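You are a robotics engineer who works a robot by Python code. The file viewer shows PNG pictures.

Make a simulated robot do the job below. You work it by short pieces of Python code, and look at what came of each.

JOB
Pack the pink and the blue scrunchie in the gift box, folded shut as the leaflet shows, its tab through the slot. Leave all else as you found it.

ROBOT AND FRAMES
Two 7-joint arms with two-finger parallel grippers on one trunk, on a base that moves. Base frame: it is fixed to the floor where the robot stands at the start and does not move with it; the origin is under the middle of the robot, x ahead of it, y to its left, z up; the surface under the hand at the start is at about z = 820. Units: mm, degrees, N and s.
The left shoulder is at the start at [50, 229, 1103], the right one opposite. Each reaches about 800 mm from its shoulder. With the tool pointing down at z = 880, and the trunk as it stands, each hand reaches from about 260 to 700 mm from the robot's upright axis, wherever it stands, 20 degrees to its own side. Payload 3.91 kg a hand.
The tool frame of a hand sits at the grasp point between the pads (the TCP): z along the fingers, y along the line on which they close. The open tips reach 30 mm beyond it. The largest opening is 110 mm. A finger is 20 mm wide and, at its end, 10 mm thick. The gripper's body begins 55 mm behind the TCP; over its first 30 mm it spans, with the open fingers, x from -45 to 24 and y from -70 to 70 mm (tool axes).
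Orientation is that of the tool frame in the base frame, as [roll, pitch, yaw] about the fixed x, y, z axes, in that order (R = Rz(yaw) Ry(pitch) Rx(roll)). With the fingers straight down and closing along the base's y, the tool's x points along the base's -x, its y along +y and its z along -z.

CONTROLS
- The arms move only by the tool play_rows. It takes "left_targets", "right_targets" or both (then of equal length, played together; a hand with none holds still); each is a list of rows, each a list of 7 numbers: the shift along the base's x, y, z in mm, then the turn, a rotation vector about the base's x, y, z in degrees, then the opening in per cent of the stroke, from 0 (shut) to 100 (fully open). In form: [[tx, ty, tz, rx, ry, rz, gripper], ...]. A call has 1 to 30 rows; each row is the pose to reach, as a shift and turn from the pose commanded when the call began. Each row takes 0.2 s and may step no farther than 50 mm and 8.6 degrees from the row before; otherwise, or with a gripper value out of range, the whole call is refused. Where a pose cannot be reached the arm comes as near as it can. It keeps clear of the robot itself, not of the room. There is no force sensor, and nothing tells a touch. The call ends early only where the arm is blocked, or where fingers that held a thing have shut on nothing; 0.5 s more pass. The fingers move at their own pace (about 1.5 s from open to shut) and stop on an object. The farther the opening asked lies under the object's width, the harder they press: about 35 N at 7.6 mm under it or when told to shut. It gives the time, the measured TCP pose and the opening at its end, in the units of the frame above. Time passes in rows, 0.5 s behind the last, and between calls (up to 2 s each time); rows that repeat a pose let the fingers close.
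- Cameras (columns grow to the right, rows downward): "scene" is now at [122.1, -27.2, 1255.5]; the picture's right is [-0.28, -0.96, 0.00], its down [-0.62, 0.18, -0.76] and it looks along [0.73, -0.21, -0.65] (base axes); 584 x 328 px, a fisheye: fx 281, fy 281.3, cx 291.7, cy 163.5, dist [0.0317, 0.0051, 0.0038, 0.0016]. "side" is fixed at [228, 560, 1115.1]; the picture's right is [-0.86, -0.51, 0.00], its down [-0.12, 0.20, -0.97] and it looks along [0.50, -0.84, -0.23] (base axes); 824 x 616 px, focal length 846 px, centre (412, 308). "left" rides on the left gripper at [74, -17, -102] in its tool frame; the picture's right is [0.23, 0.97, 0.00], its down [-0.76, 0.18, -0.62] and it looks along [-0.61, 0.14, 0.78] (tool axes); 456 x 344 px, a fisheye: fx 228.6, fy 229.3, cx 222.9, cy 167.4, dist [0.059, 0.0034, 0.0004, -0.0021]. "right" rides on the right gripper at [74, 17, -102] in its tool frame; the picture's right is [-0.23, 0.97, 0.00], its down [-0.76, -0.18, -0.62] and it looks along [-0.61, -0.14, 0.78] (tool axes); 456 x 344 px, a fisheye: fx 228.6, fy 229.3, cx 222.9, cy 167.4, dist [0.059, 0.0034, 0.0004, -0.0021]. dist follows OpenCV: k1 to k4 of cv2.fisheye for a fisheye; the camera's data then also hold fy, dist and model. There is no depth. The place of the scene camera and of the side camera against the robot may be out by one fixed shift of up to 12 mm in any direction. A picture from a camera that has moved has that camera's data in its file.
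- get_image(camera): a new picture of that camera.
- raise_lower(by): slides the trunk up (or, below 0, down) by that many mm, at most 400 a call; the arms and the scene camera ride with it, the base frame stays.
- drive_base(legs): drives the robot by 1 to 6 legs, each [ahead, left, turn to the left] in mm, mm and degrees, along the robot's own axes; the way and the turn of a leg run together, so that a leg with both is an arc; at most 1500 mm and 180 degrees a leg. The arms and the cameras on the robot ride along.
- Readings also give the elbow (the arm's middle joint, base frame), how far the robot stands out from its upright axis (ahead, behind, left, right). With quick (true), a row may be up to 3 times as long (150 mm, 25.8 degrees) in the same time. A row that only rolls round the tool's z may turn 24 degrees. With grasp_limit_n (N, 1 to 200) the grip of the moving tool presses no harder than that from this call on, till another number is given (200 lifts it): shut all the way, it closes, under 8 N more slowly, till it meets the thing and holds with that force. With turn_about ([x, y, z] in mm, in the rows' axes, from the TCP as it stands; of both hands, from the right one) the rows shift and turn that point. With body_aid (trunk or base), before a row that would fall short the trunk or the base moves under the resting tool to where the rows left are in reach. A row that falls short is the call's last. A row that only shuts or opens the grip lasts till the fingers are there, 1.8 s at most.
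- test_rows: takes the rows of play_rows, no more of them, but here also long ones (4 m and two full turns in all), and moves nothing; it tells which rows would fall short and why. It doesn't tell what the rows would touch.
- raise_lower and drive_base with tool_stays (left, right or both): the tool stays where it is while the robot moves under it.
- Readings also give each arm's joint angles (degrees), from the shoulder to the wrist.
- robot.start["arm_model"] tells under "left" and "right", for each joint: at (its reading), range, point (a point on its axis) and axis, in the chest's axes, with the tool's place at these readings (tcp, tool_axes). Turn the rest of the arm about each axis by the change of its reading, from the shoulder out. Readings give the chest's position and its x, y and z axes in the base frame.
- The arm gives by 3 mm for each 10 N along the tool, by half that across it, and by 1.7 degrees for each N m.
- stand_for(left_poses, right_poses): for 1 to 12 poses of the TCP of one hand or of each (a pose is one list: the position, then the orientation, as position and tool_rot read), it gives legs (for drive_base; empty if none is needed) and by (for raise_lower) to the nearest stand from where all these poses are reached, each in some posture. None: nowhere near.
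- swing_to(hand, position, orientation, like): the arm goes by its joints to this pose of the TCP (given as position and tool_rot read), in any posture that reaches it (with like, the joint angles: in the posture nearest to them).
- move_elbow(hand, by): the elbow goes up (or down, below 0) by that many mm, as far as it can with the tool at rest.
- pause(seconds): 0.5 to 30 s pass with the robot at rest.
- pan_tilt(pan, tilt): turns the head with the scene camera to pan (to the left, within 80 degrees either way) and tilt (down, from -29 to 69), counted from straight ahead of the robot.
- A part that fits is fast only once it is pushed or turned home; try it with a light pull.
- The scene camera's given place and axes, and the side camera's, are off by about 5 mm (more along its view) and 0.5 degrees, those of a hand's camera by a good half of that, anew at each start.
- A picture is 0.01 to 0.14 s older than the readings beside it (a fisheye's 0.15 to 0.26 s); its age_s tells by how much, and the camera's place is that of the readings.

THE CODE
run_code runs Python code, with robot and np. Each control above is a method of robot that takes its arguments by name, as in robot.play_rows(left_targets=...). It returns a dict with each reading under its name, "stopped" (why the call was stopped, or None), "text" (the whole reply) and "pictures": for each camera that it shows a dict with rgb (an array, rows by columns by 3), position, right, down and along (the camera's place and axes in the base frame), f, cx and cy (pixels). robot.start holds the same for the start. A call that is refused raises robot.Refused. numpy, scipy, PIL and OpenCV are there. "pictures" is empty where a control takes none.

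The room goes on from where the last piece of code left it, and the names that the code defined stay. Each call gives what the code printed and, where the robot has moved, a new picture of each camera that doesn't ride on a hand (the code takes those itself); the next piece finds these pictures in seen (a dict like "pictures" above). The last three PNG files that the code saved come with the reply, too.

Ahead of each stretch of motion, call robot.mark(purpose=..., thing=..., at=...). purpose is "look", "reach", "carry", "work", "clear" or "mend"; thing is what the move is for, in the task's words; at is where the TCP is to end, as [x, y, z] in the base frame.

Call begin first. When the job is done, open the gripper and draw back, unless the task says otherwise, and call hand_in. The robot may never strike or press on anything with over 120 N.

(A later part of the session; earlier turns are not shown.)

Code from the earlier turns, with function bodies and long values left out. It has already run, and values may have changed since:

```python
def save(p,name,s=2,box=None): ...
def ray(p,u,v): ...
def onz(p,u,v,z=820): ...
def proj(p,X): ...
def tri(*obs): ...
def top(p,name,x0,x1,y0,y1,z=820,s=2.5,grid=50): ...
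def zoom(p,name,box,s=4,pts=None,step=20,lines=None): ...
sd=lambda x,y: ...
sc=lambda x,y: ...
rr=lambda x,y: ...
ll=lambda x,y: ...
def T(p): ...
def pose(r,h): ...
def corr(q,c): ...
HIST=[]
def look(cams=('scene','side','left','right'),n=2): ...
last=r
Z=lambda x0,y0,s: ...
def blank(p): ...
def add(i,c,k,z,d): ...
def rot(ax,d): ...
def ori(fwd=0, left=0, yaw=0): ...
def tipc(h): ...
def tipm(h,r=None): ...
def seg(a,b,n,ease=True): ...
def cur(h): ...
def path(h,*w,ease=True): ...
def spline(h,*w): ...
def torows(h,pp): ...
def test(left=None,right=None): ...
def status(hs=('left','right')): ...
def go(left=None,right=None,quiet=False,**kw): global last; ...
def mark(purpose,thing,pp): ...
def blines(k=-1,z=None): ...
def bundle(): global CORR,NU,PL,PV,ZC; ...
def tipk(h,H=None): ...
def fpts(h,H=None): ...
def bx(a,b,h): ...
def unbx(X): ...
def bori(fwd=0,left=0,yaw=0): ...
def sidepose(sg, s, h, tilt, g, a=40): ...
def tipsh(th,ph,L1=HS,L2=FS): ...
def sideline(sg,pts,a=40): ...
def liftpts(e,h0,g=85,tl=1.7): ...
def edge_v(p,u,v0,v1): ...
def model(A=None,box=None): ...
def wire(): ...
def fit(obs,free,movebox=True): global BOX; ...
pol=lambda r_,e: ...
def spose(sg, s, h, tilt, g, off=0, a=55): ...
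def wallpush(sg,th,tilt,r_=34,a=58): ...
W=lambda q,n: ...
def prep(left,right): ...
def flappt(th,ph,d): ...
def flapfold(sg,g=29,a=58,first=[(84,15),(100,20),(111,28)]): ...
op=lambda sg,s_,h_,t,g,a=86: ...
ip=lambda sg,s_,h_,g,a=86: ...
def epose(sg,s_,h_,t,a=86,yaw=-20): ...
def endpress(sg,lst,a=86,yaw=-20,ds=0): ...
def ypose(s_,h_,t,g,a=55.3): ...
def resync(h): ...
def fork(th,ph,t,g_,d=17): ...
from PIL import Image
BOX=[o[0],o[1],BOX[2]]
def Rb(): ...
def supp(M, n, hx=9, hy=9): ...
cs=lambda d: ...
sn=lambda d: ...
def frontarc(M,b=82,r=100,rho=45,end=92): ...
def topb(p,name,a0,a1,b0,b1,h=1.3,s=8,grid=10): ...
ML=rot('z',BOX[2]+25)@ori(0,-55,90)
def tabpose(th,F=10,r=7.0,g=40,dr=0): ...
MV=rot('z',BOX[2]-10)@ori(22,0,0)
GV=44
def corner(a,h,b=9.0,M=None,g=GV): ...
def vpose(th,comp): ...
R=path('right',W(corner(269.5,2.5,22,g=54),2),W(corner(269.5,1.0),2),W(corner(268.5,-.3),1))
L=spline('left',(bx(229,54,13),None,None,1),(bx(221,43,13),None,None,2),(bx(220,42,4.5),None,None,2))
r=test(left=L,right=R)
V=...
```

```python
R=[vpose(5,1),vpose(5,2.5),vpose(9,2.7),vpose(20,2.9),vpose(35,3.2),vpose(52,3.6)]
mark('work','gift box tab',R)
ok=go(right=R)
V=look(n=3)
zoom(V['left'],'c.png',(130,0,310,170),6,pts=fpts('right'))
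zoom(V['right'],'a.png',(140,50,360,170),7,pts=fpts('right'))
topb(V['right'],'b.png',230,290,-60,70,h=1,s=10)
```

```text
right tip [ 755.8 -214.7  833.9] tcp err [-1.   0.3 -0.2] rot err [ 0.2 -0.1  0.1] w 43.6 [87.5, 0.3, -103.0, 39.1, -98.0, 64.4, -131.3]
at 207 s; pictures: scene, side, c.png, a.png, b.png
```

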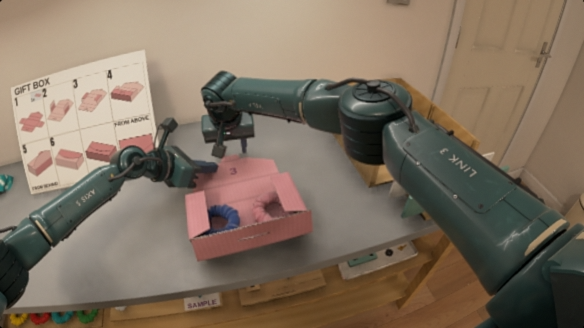

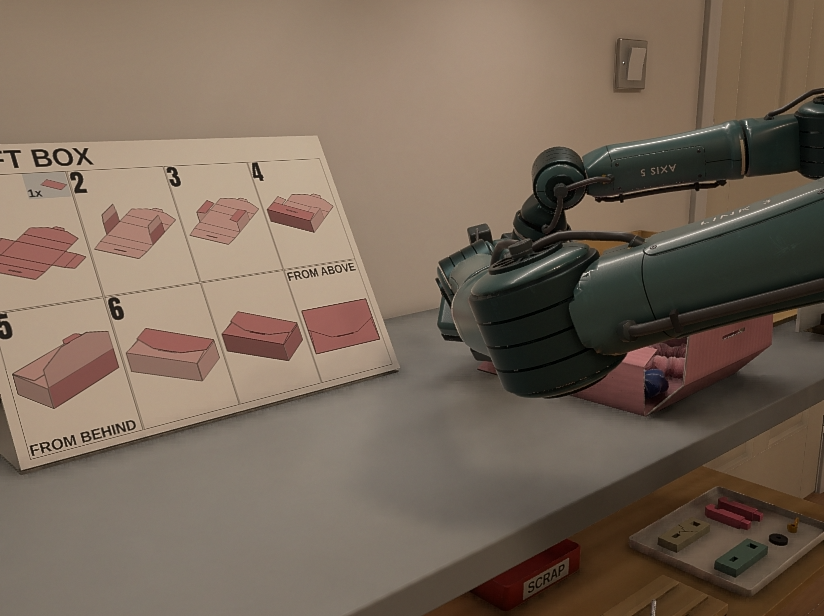

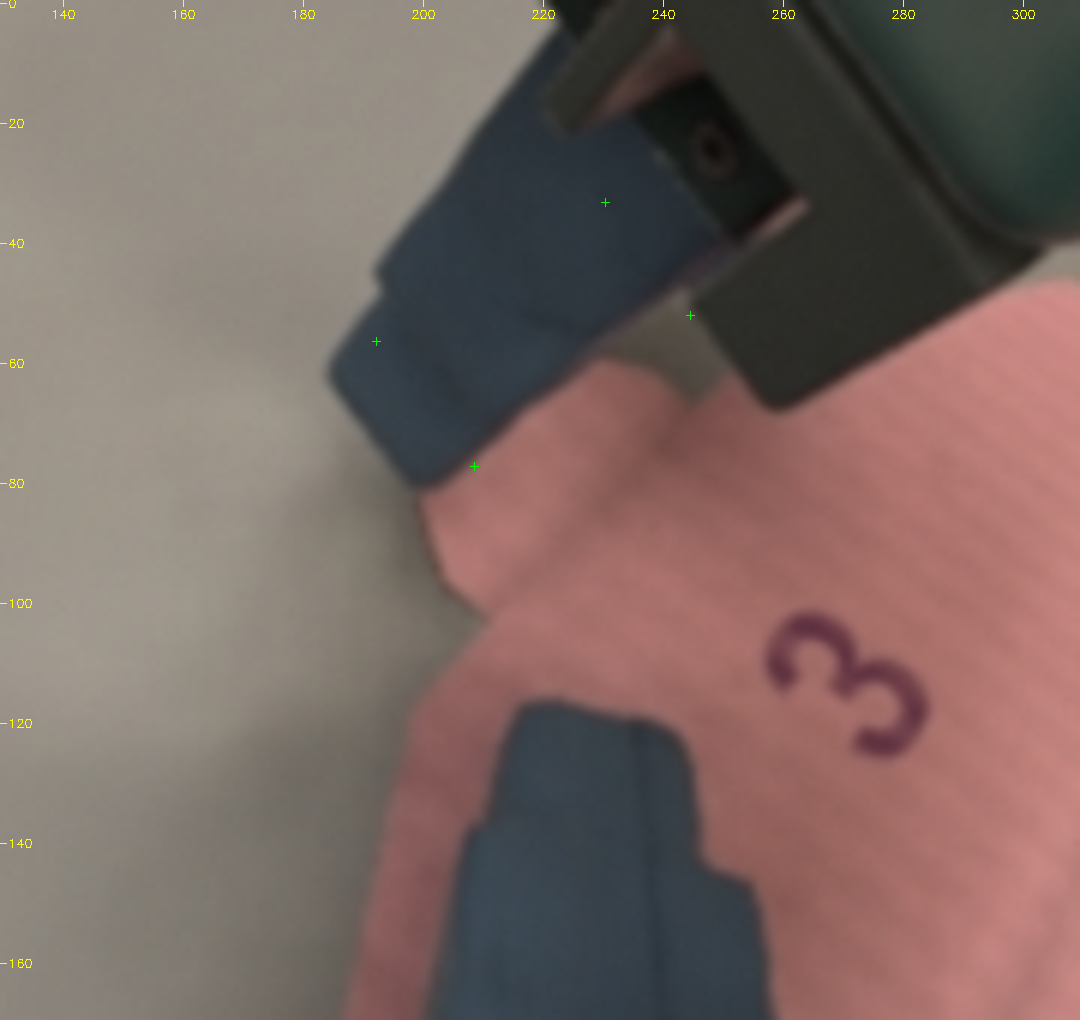

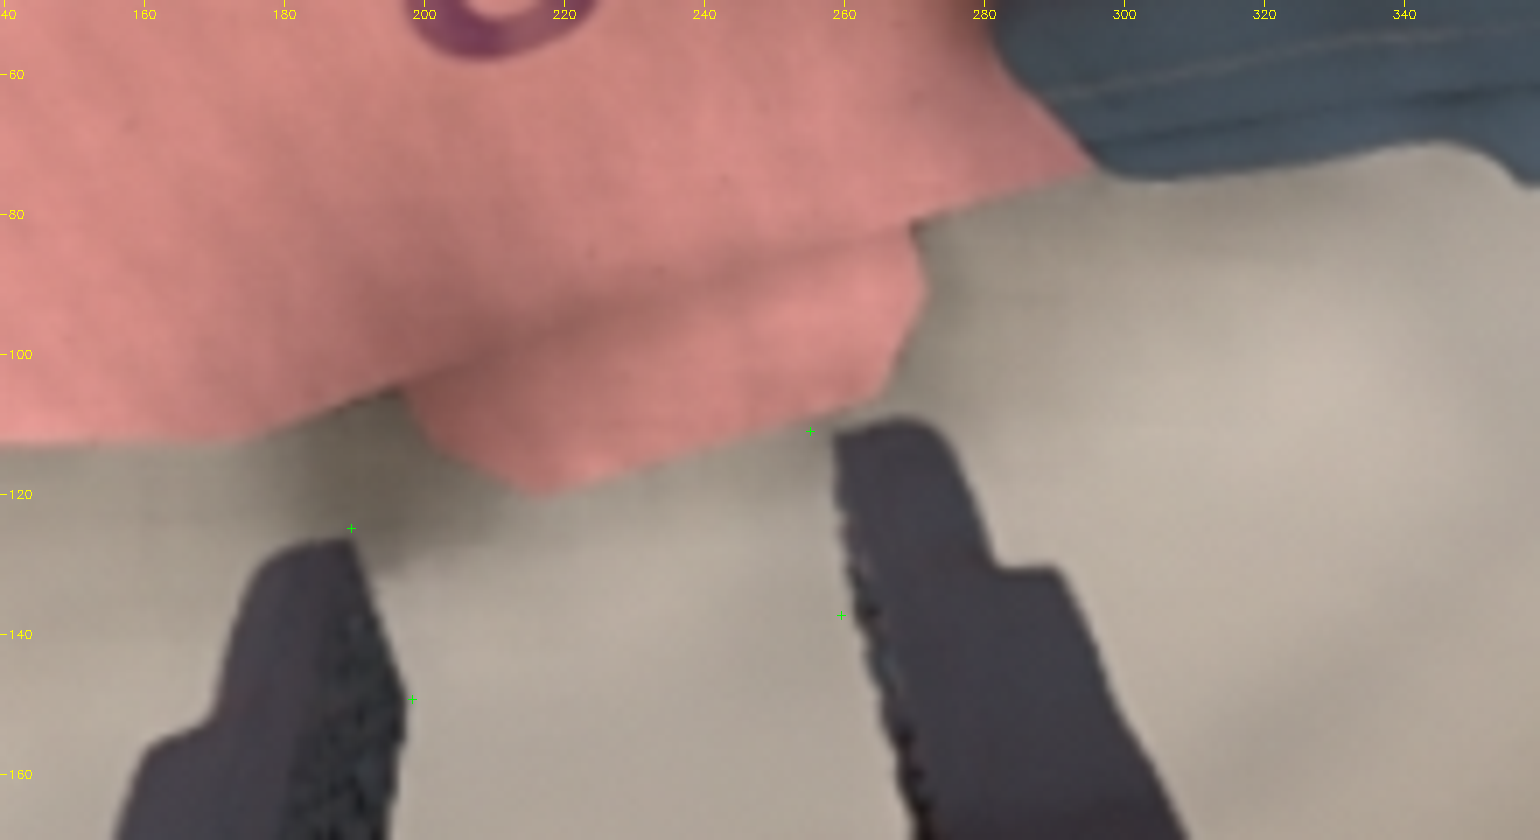

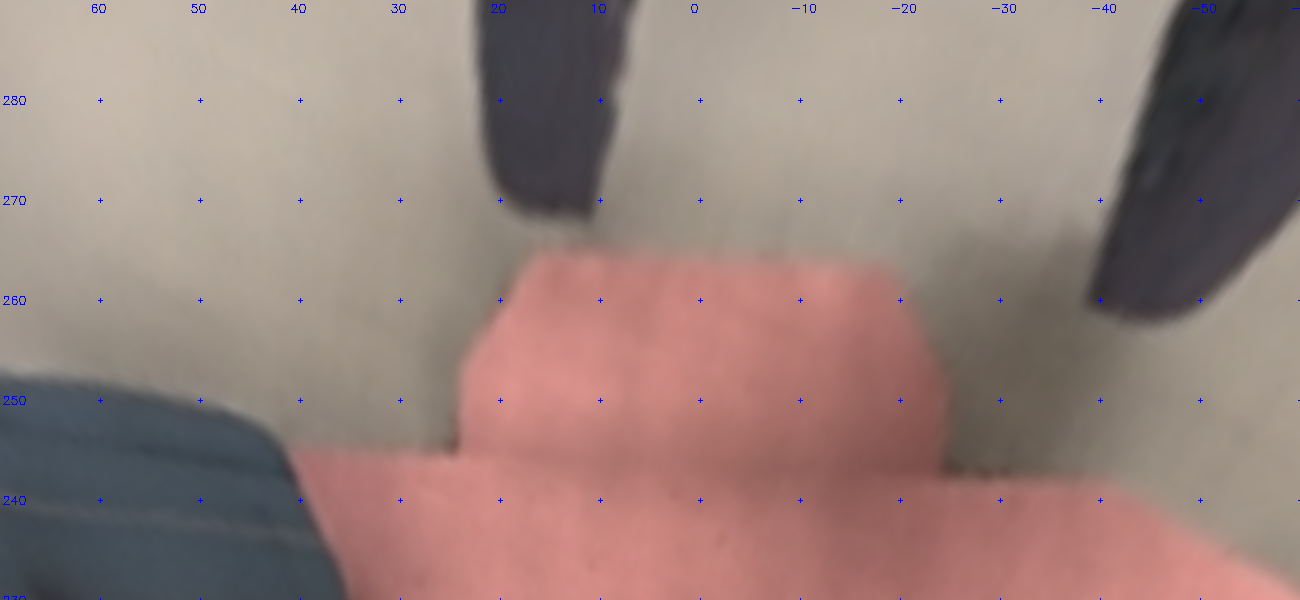

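```python
def setbox_by_crease(T,psi):
    global BOX
    BOX=[T[0]-247.5*cs(psi),T[1]-247.5*sn(psi),psi]
setbox_by_crease(bx(243.0,-2.0,0),BOX[2]-2.6);print(BOX)
def tabgrip(f0,f,r,g,dh=0,h0=0):
    # hand that took the tab at lean f0 with its pad corner r from the crease, turned about the crease to lean f
    d=f-f0;p=np.array([r,h0-1.0]);q=np.array([cs(d)*p[0]-sn(d)*p[1],sn(d)*p[0]+cs(d)*p[1]])+[247.5,1.0+dh]
    M=bori(f,0,0);return (bx(q[0],0,q[1])-M[:,0]*9.3,M,g)
R=path('right',W(tabgrip(21,21,6,58,dh=7),3),W(tabgrip(21,21,6,58,dh=-1),2))
L=path('left',(bx(222,50,20),None,None,2),(bx(220,70,22),None,None,3))
mark('mend','gift box tab',R)
ok=go(left=L,right=R)
V=look(n=3)
topb(V['right'],'b.png',230,290,-60,70,h=1,s=10)
zoom(V['scene'],'a.png',(150,110,340,280),6,lines=wire())
```

```text
[np.float64(489.121445894301), np.float64(-215.193254270425), np.float64(2.6012078850477747)]
left tip [ 705.2 -135.2  842. ] tcp err [-0.4  0.1 -0.3] rot err [ 0.3  0.2 -0.1] w 0.0 [65.8, 29.4, -74.6, 72.2, -83.4, 36.5, -34.2]
right tip [ 749.7 -202.5  822.9] tcp err [-1.3  0.8  0.2] rot err [-0.1 -0.  -0. ] w 57.7 [86.4, 0.3, -102.0, 39.3, -96.7, 63.2, -139.0]
at 208 s; pictures: scene, side, b.png, a.png
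```

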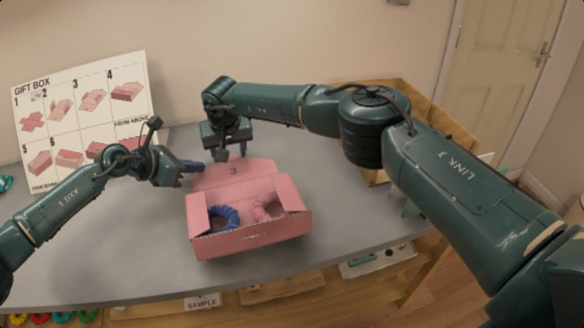

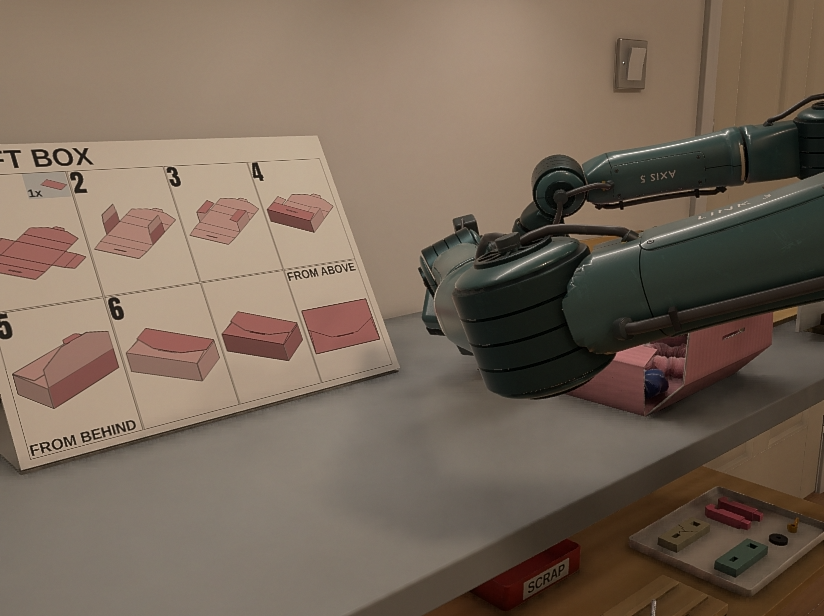

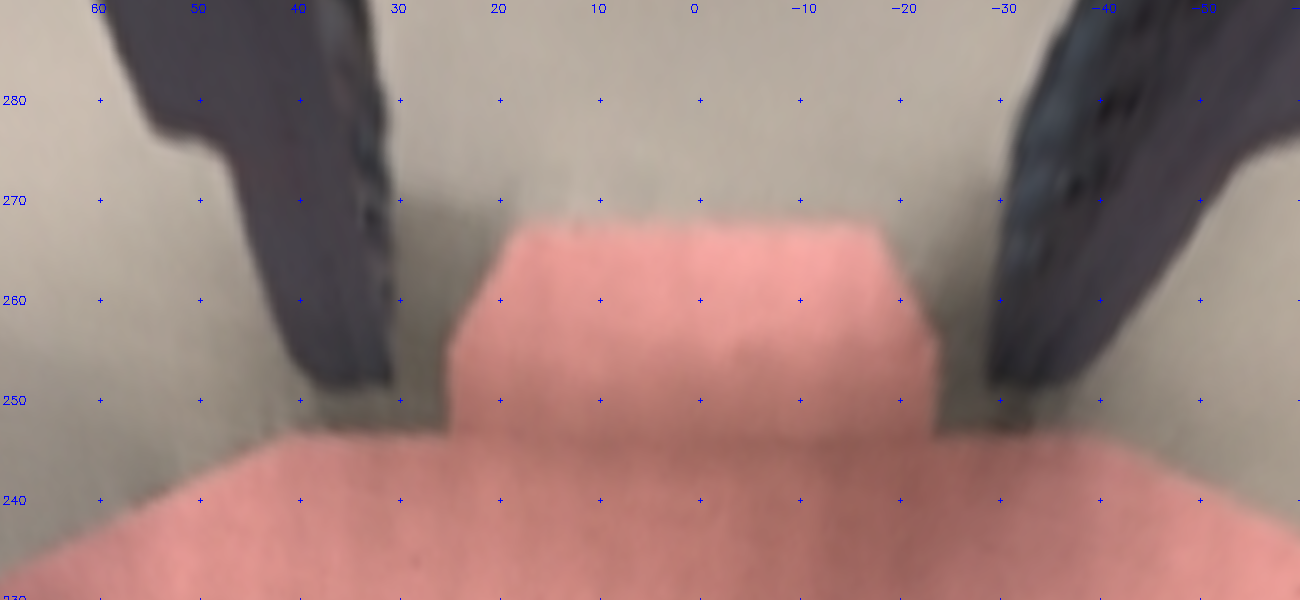

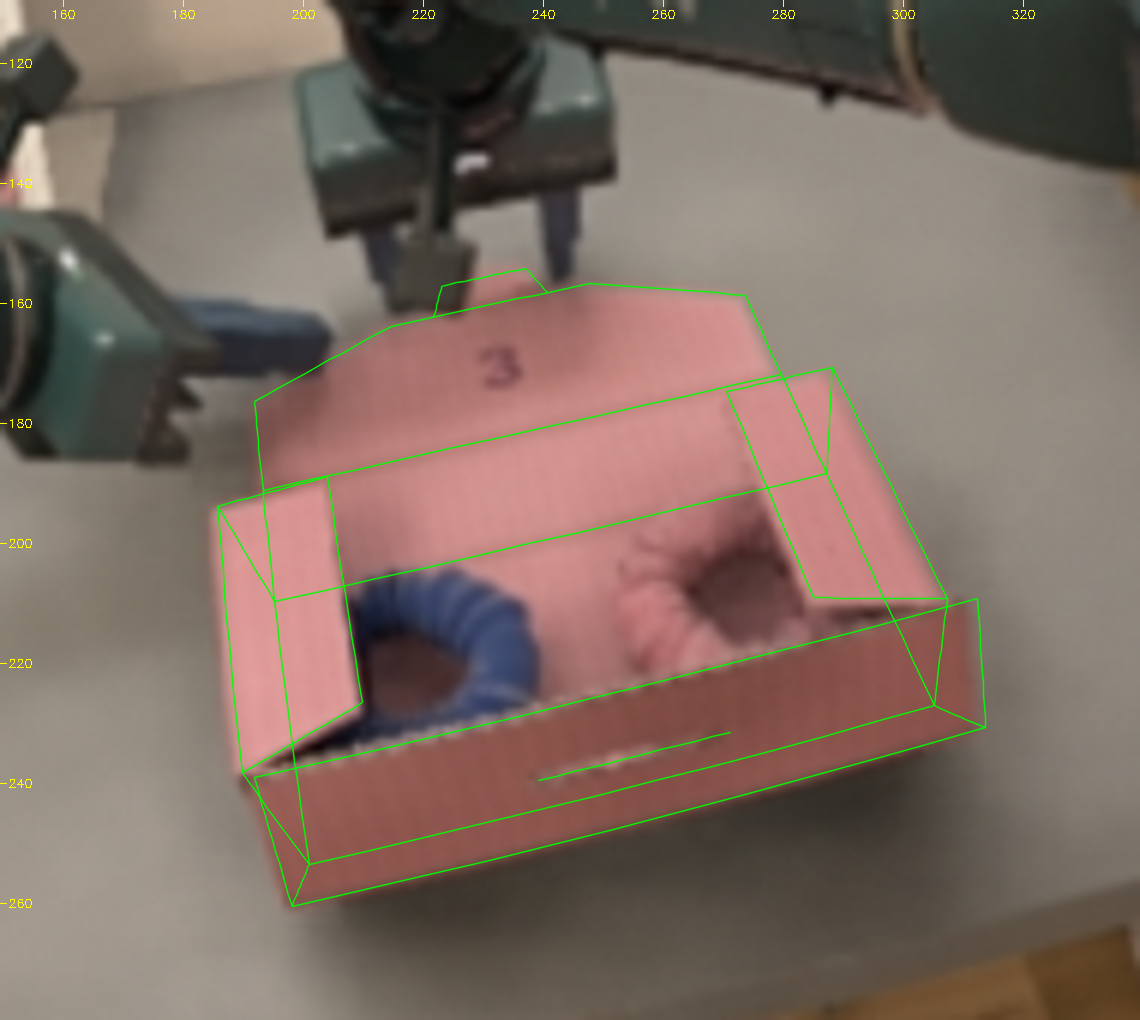

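```python
ok=go(right=path('right',(None,None,41,1)),grasp_limit_n=22)
if ok and last['right_width']>44:
    B0=np.array(BOX);B1=np.array([444,-230,0.5]);R=[];L=[]
    for i in range(1,7):
        t=i/6;t=.5*t+.5*t*t*(3-2*t);BOX=list(B0+(B1-B0)*t)
        R.append(tabgrip(21,21+21*t,6,41,dh=1.5));L.append((bx(220,70,22),ML,0))
    mark('work','gift box tab',R)
    ok=go(left=L,right=R)
    if ok:
        R=path('right',(None,None,56,1),W(tabgrip(6,6,4.5,56,dh=3),5),W(tabgrip(6,6,4.5,56,dh=-1),1))
        r=test(right=R)
        if r['text'].startswith('every'):
            mark('reach','gift box tab',R);ok=go(right=R)
V=look(n=3)
topb(V['right'],'b.png',230,290,-60,70,h=1,s=10)
zoom(V['scene'],'a.png',(150,130,340,300),6,lines=wire())
zoom(V['left'],'c.png',(130,0,310,170),6,pts=fpts('right'))
```

```text
right tip [ 749.7 -202.9  822.9] tcp err [-1.5  0.3  0.2] rot err [ 0.  -0.3 -0. ] w 46.9 [86.5, 0.6, -102.2, 40.1, -97.0, 62.9, -138.4]
left tip [ 663.8 -158.   842.3] tcp err [ 0.5  0.  -0. ] rot err [ 0.3  0.2 -0.1] w 0.0 [67.2, 32.8, -80.7, 84.3, -93.8, 31.3, -18.2]
right tip [ 704.  -226.4  829.1] tcp err [-0.3  1.3 -1.1] rot err [-0.   0.2 -0. ] w 46.9 [92.6, 17.5, -114.4, 84.0, -131.3, 56.3, -92.0]
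every row is in reach
right tip [ 703.3 -226.9  820.9] tcp err [-1.9  0.6  0.5] rot err [0.3 0.1 0. ] w 55.9 [87.7, 2.2, -102.6, 38.7, -84.8, 75.4, -143.4]
at 213 s; pictures: scene, side, b.png, a.png, c.png
```

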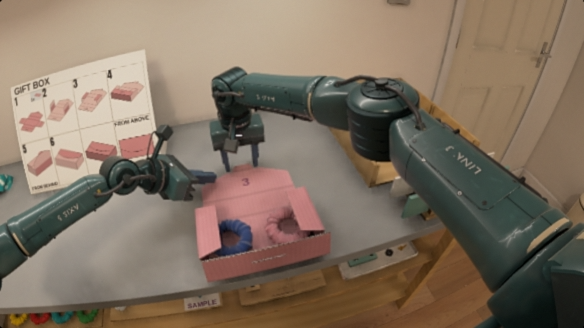

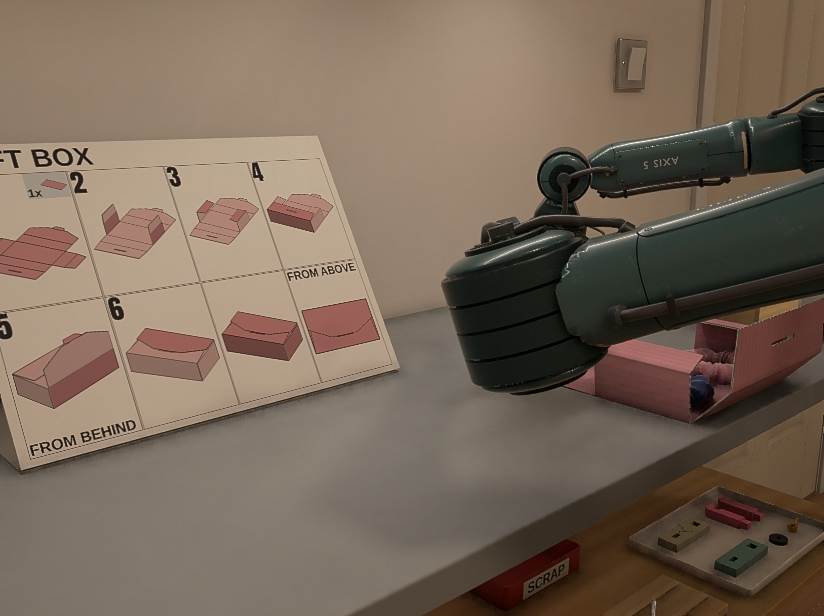

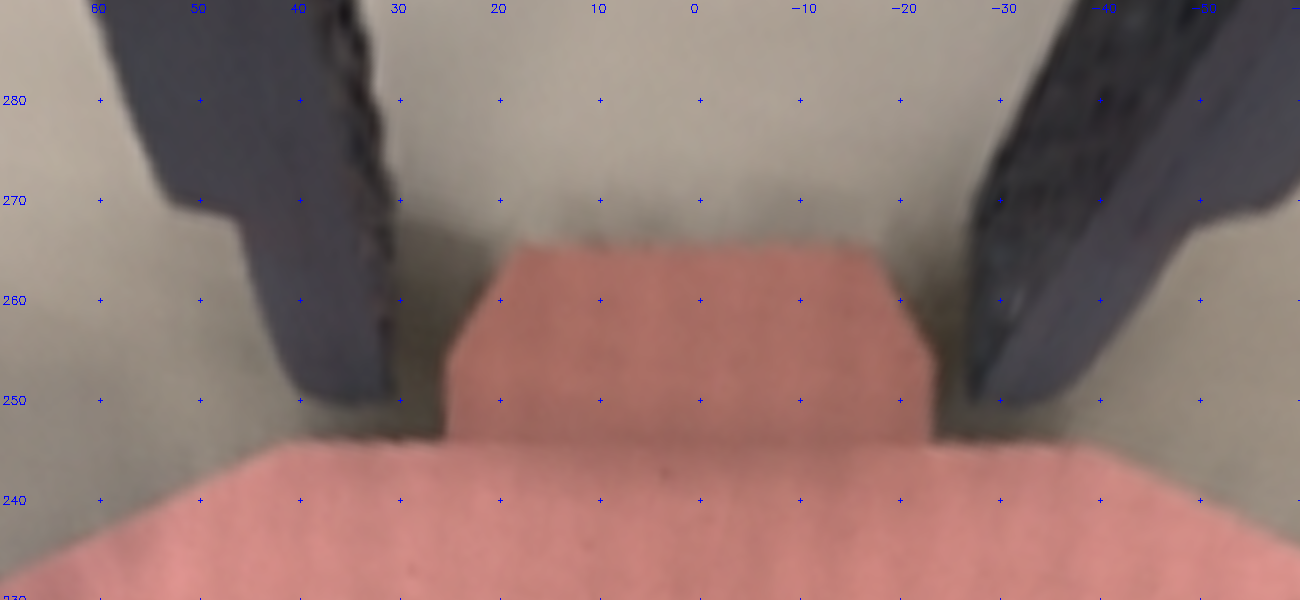

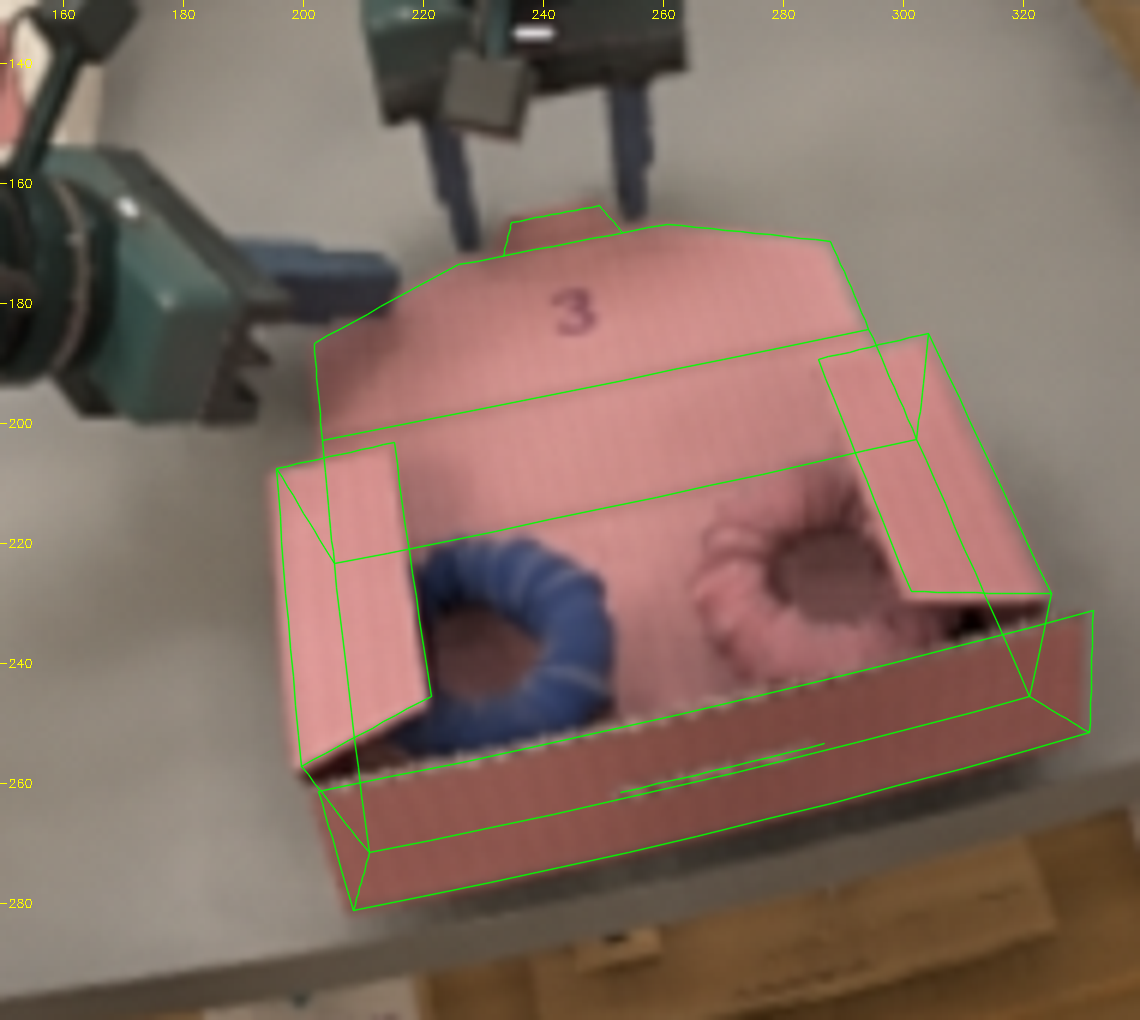

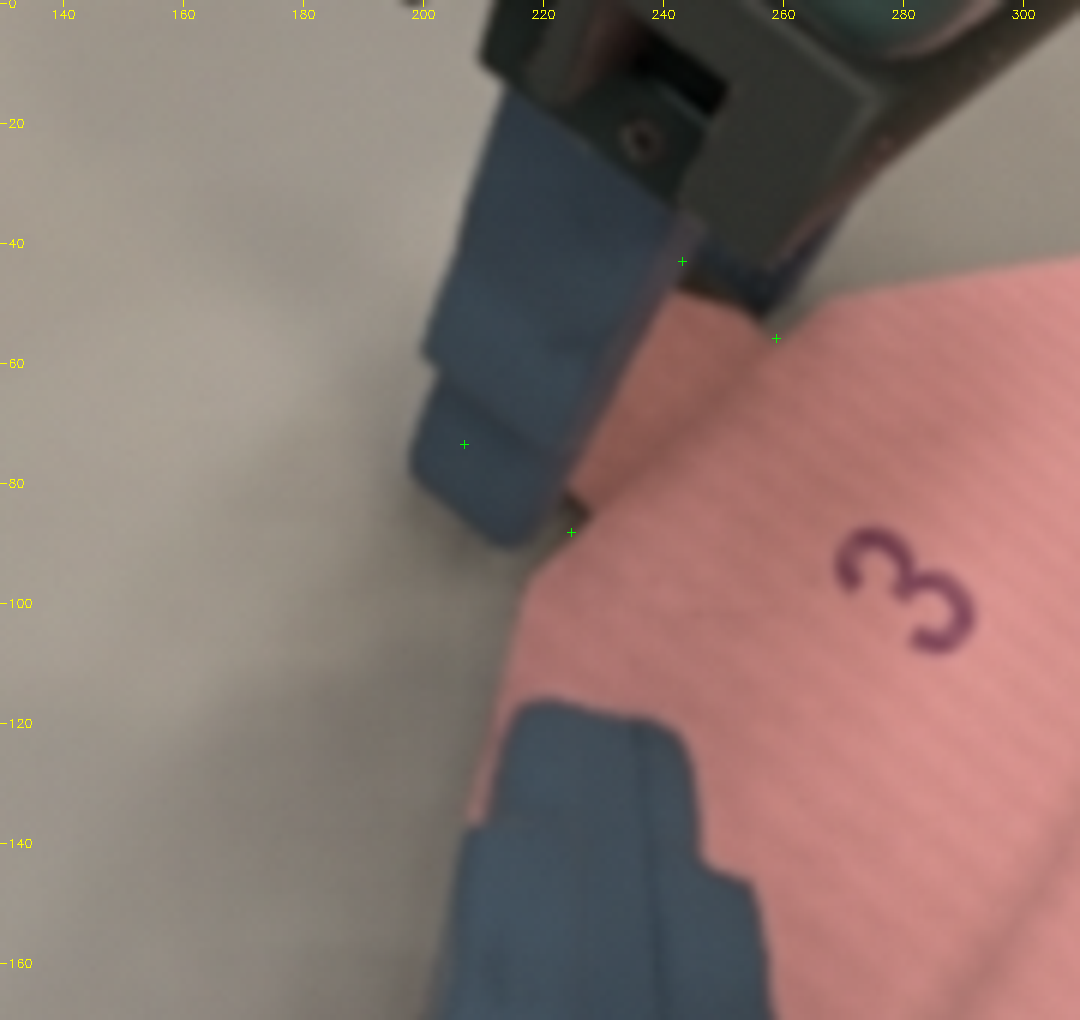

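```python
ok=go(right=path('right',(None,None,41,1)),grasp_limit_n=22)
if ok and last['right_width']>44:
    R=[tabgrip(6,f,4.5,41,dh=1.0) for f in np.linspace(6,44,6)[1:]]
    mark('work','gift box tab',R)
    ok=go(right=R)
    if ok:
        Vm=look(('right','left'));zoom(Vm['left'],'a.png',(130,0,310,170),6)
        R=path('right',(None,None,56,1),W(tabgrip(6,6,4.5,56,dh=.5),5))
        mark('reach','gift box tab',R);ok=go(right=R)
V=look(n=3)
topb(V['right'],'b.png',230,290,-60,70,h=1,s=10)
zoom(V['left'],'c.png',(130,0,310,170),6,pts=fpts('right'))
print(unbx(V['right']['position']))
```

```text
right tip [ 704.2 -225.9  821.7] tcp err [-1.2  1.8  1.3] rot err [ 0.  -0.2 -0. ] w 46.9 [87.8, 2.2, -102.7, 38.9, -85.1, 75.3, -143.1]
right tip [ 701.3 -226.4  830. ] tcp err [-1.1  1.3 -0.9] rot err [-0.1 -0.1  0. ] w 46.9 [93.7, 17.1, -117.0, 85.6, -134.5, 55.9, -87.3]
right tip [ 705.3 -226.   822.9] tcp err [0.  1.6 1. ] rot err [0.1 0.  0. ] w 56.0 [88.2, 1.9, -104.1, 38.3, -83.4, 74.9, -143.6]
[175.35115119  16.45347785 124.96637775]
at 218 s; pictures: scene, side, a.png, b.png, c.png
```

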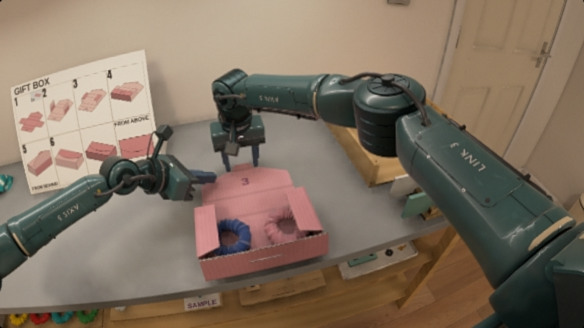

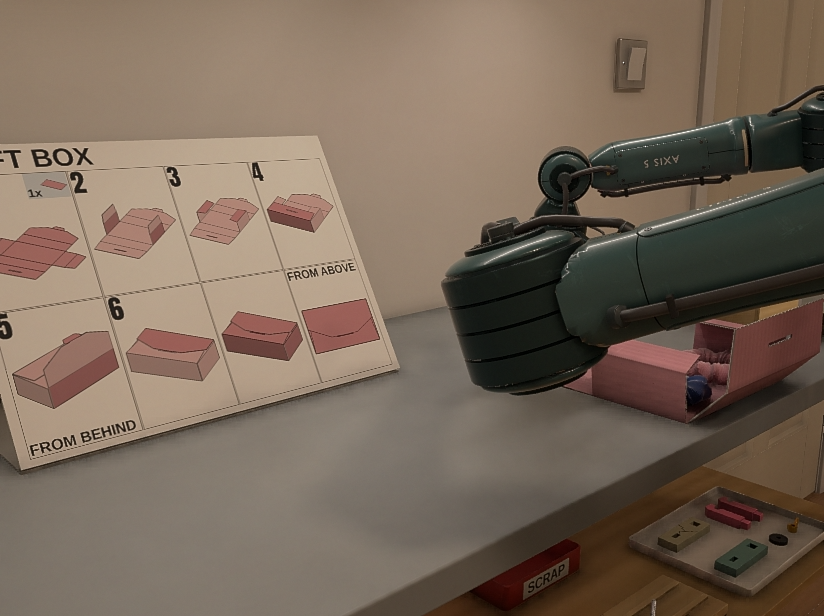

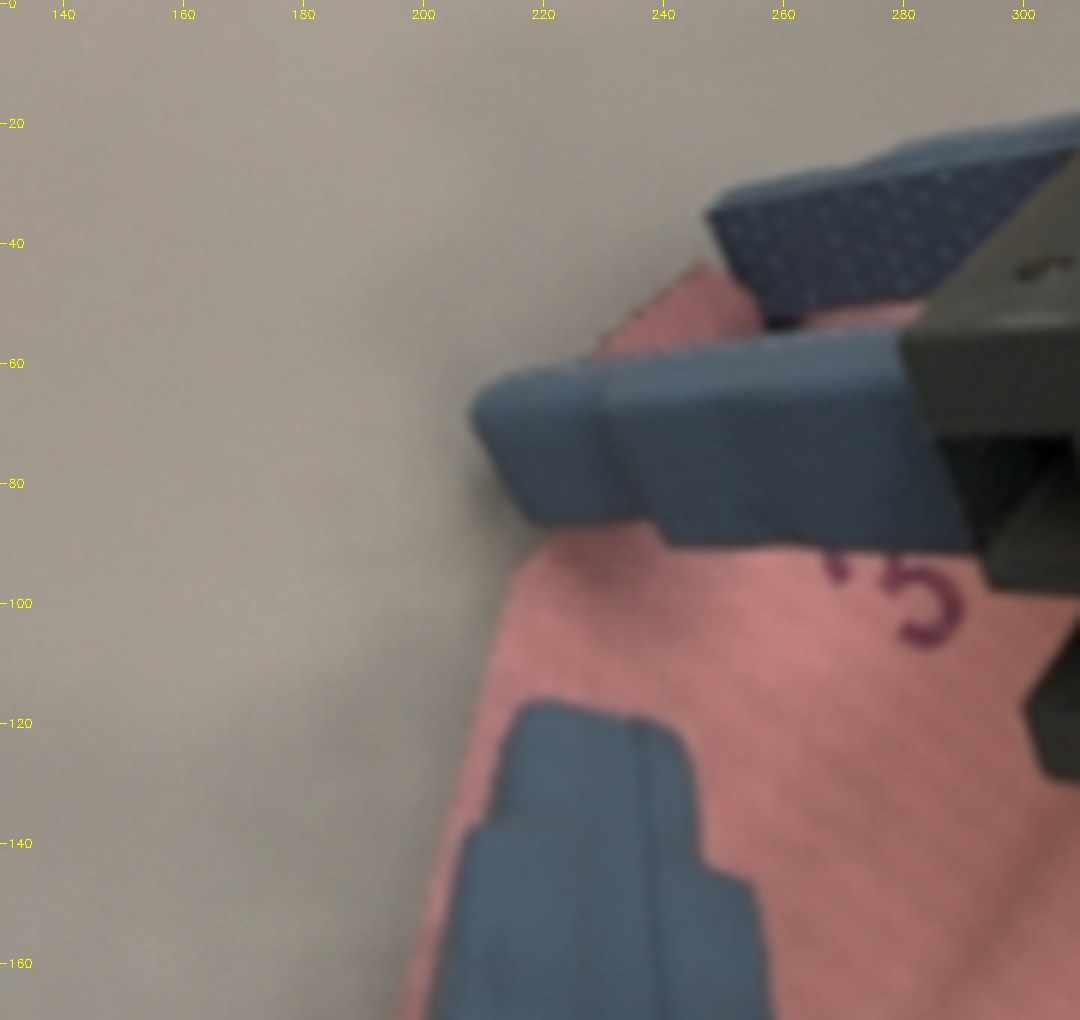

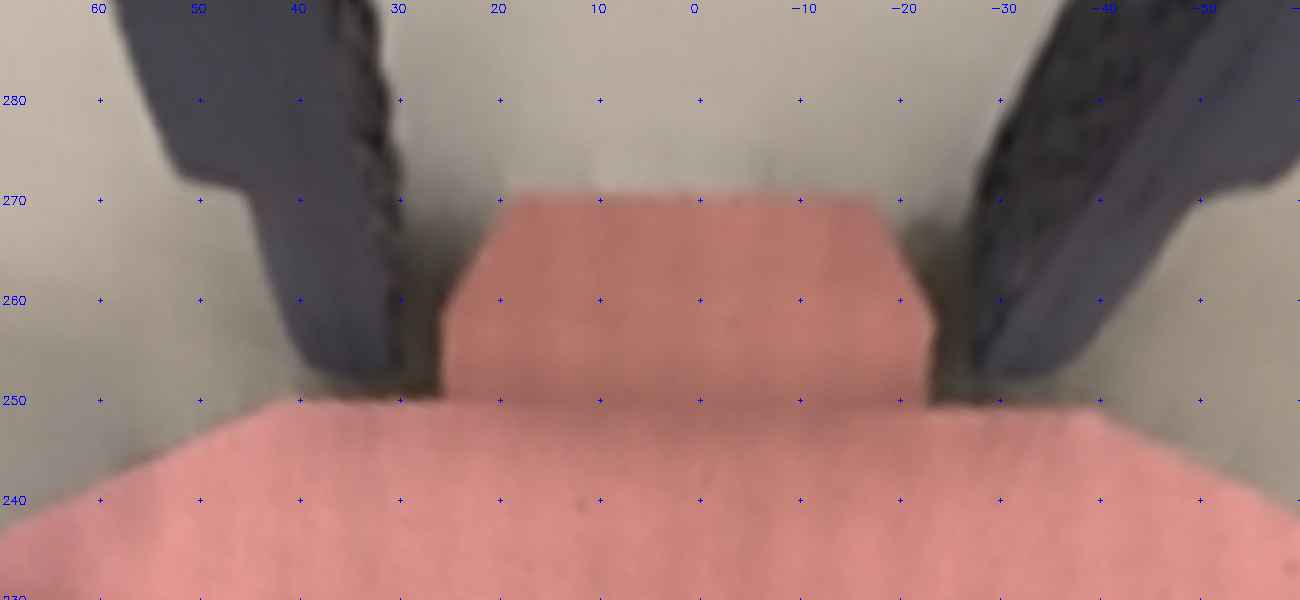

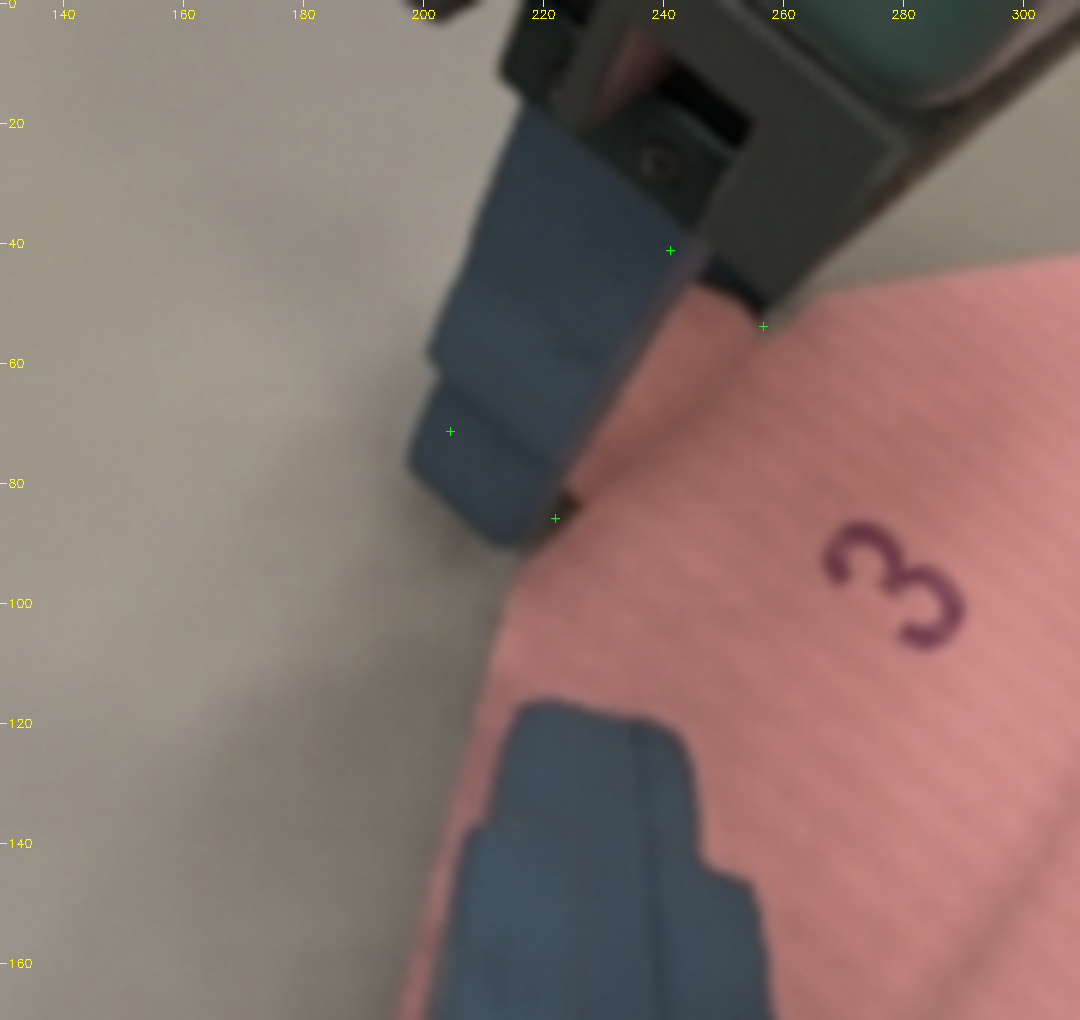

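```python
def tabwire(th,a0=247.5,b0=0,h0=1.3):
    P=[(0,24),(8.3,24.3),(18.6,17),(18.6,-17),(8.3,-24.3),(0,-24),(0,24)]
    Q=[bx(a0+r*cs(th),b+b0,h0+r*sn(th)) for r,b in P];return list(zip(Q[:-1],Q[1:]))
ims=[]
for H,nm in ((HIST[-3],'before'),(HIST[-2],'mid'),(HIST[-1],'after')):
    ims.append(np.array(Image.fromarray(H['right']['rgb']).crop((150,85,300,150)).resize((1200,520),Image.BICUBIC)))
Image.fromarray(np.vstack(ims)).save('a.png')
zoom(V['scene'],'b.png',(215,145,275,185),16,lines=tabwire(12,249))
```

```text
at 218 s; pictures: a.png, b.png
```

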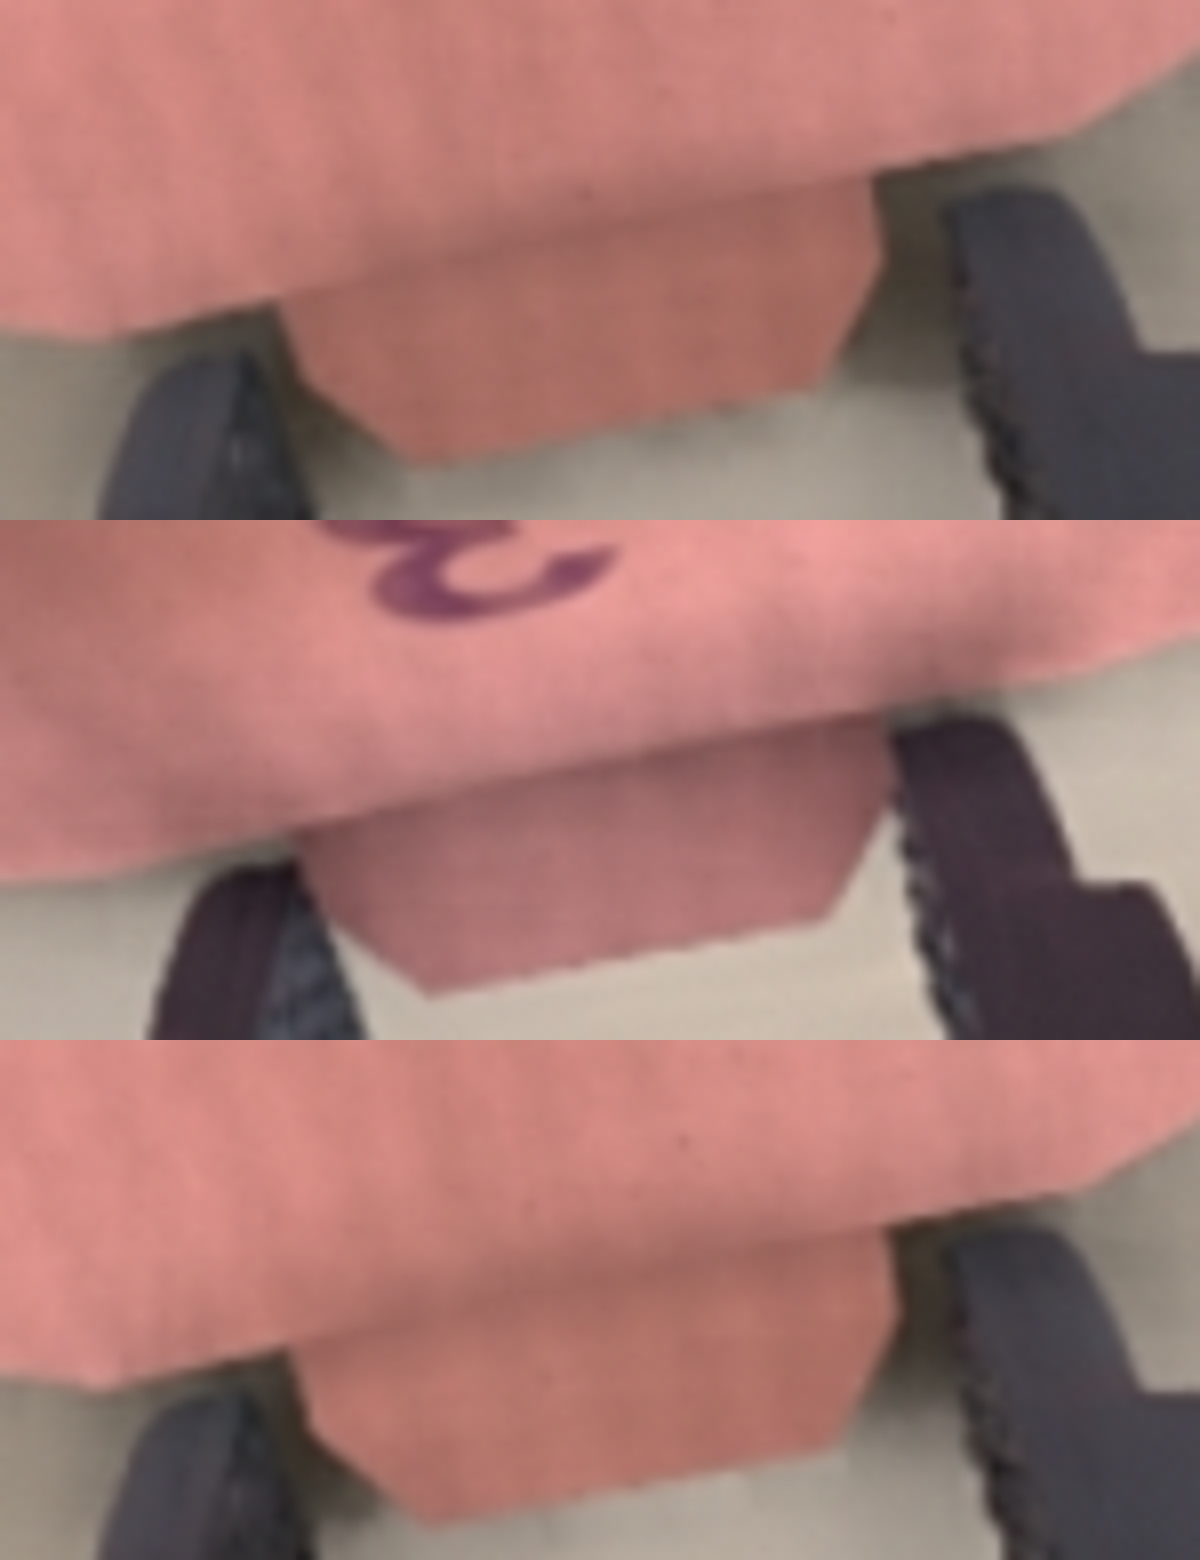

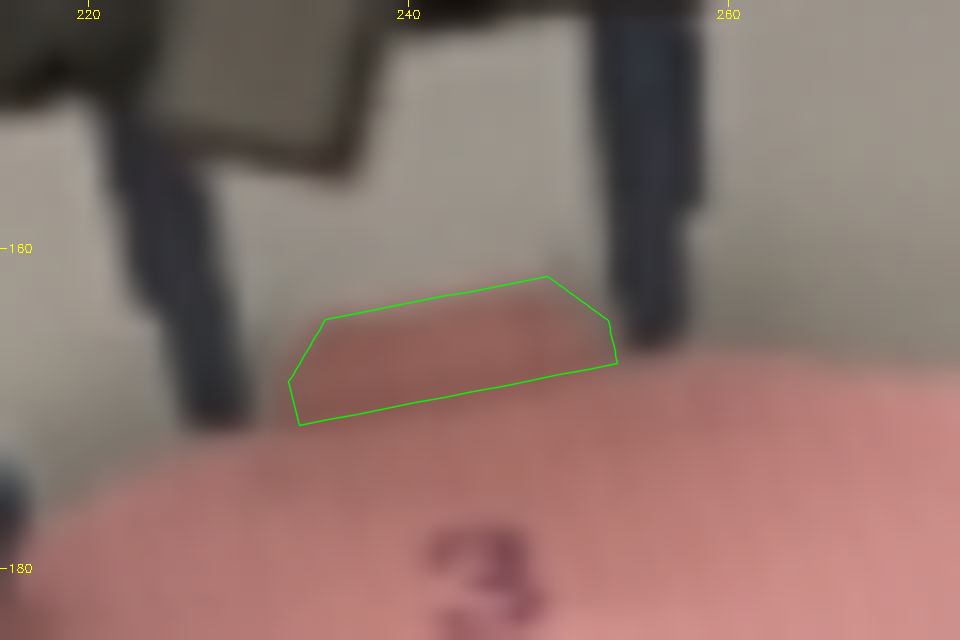

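```python
setbox_by_crease(bx(248.9,0,0),BOX[2]-.5)
MV=bori(0,0,-45);GV=50
c=lambda a,h,b=7:corner(a,h,b,MV,GV)
R=spline('right',(tipc('right')+[0,0,8],bori(5,0,-3),56,1),W(c(270,10),5),W(c(270,1.8),1))
L=path('left',(bx(221,52,16),None,None,4),(bx(221,50,4.5),None,None,3))
r=test(left=L,right=R)
if r['text'].startswith('every'):
    mark('reach','gift box tab',R);ok=go(left=L,right=R)
    V=look(n=3)
    topb(V['right'],'b.png',220,290,-60,70,h=1,s=10)
    zoom(V['left'],'c.png',(130,0,310,170),6,pts=fpts('right'),lines=tabwire(13))
    print([unbx(p).round(1) for p in fpts('right')],unbx(V['right']['position']))
```

```text
every row is in reach
left tip [ 667.8 -178.9  831.3] tcp err [ 1.3 -0.9  6.1] rot err [-0.4 -0.5  0. ] w 0.0 [66.1, 29.3, -81.2, 81.3, -95.7, 29.3, -17.6]
right tip [ 702.2 -244.5  821.4] tcp err [-1.7  1.2 -0.8] rot err [-0.1 -0.1 -0.1] w 49.9 [86.6, -2.6, -103.0, 24.6, -79.8, 81.5, -107.7]
[array([246.8, -41.2,   1.2]), array([282.2,  -6.1,   1.2]), array([232.7, -27. ,   1.1]), array([268.1,   8.1,   1.1])] [216.27983028  47.52689488 134.11525061]
at 221 s; pictures: scene, side, b.png, c.png
```

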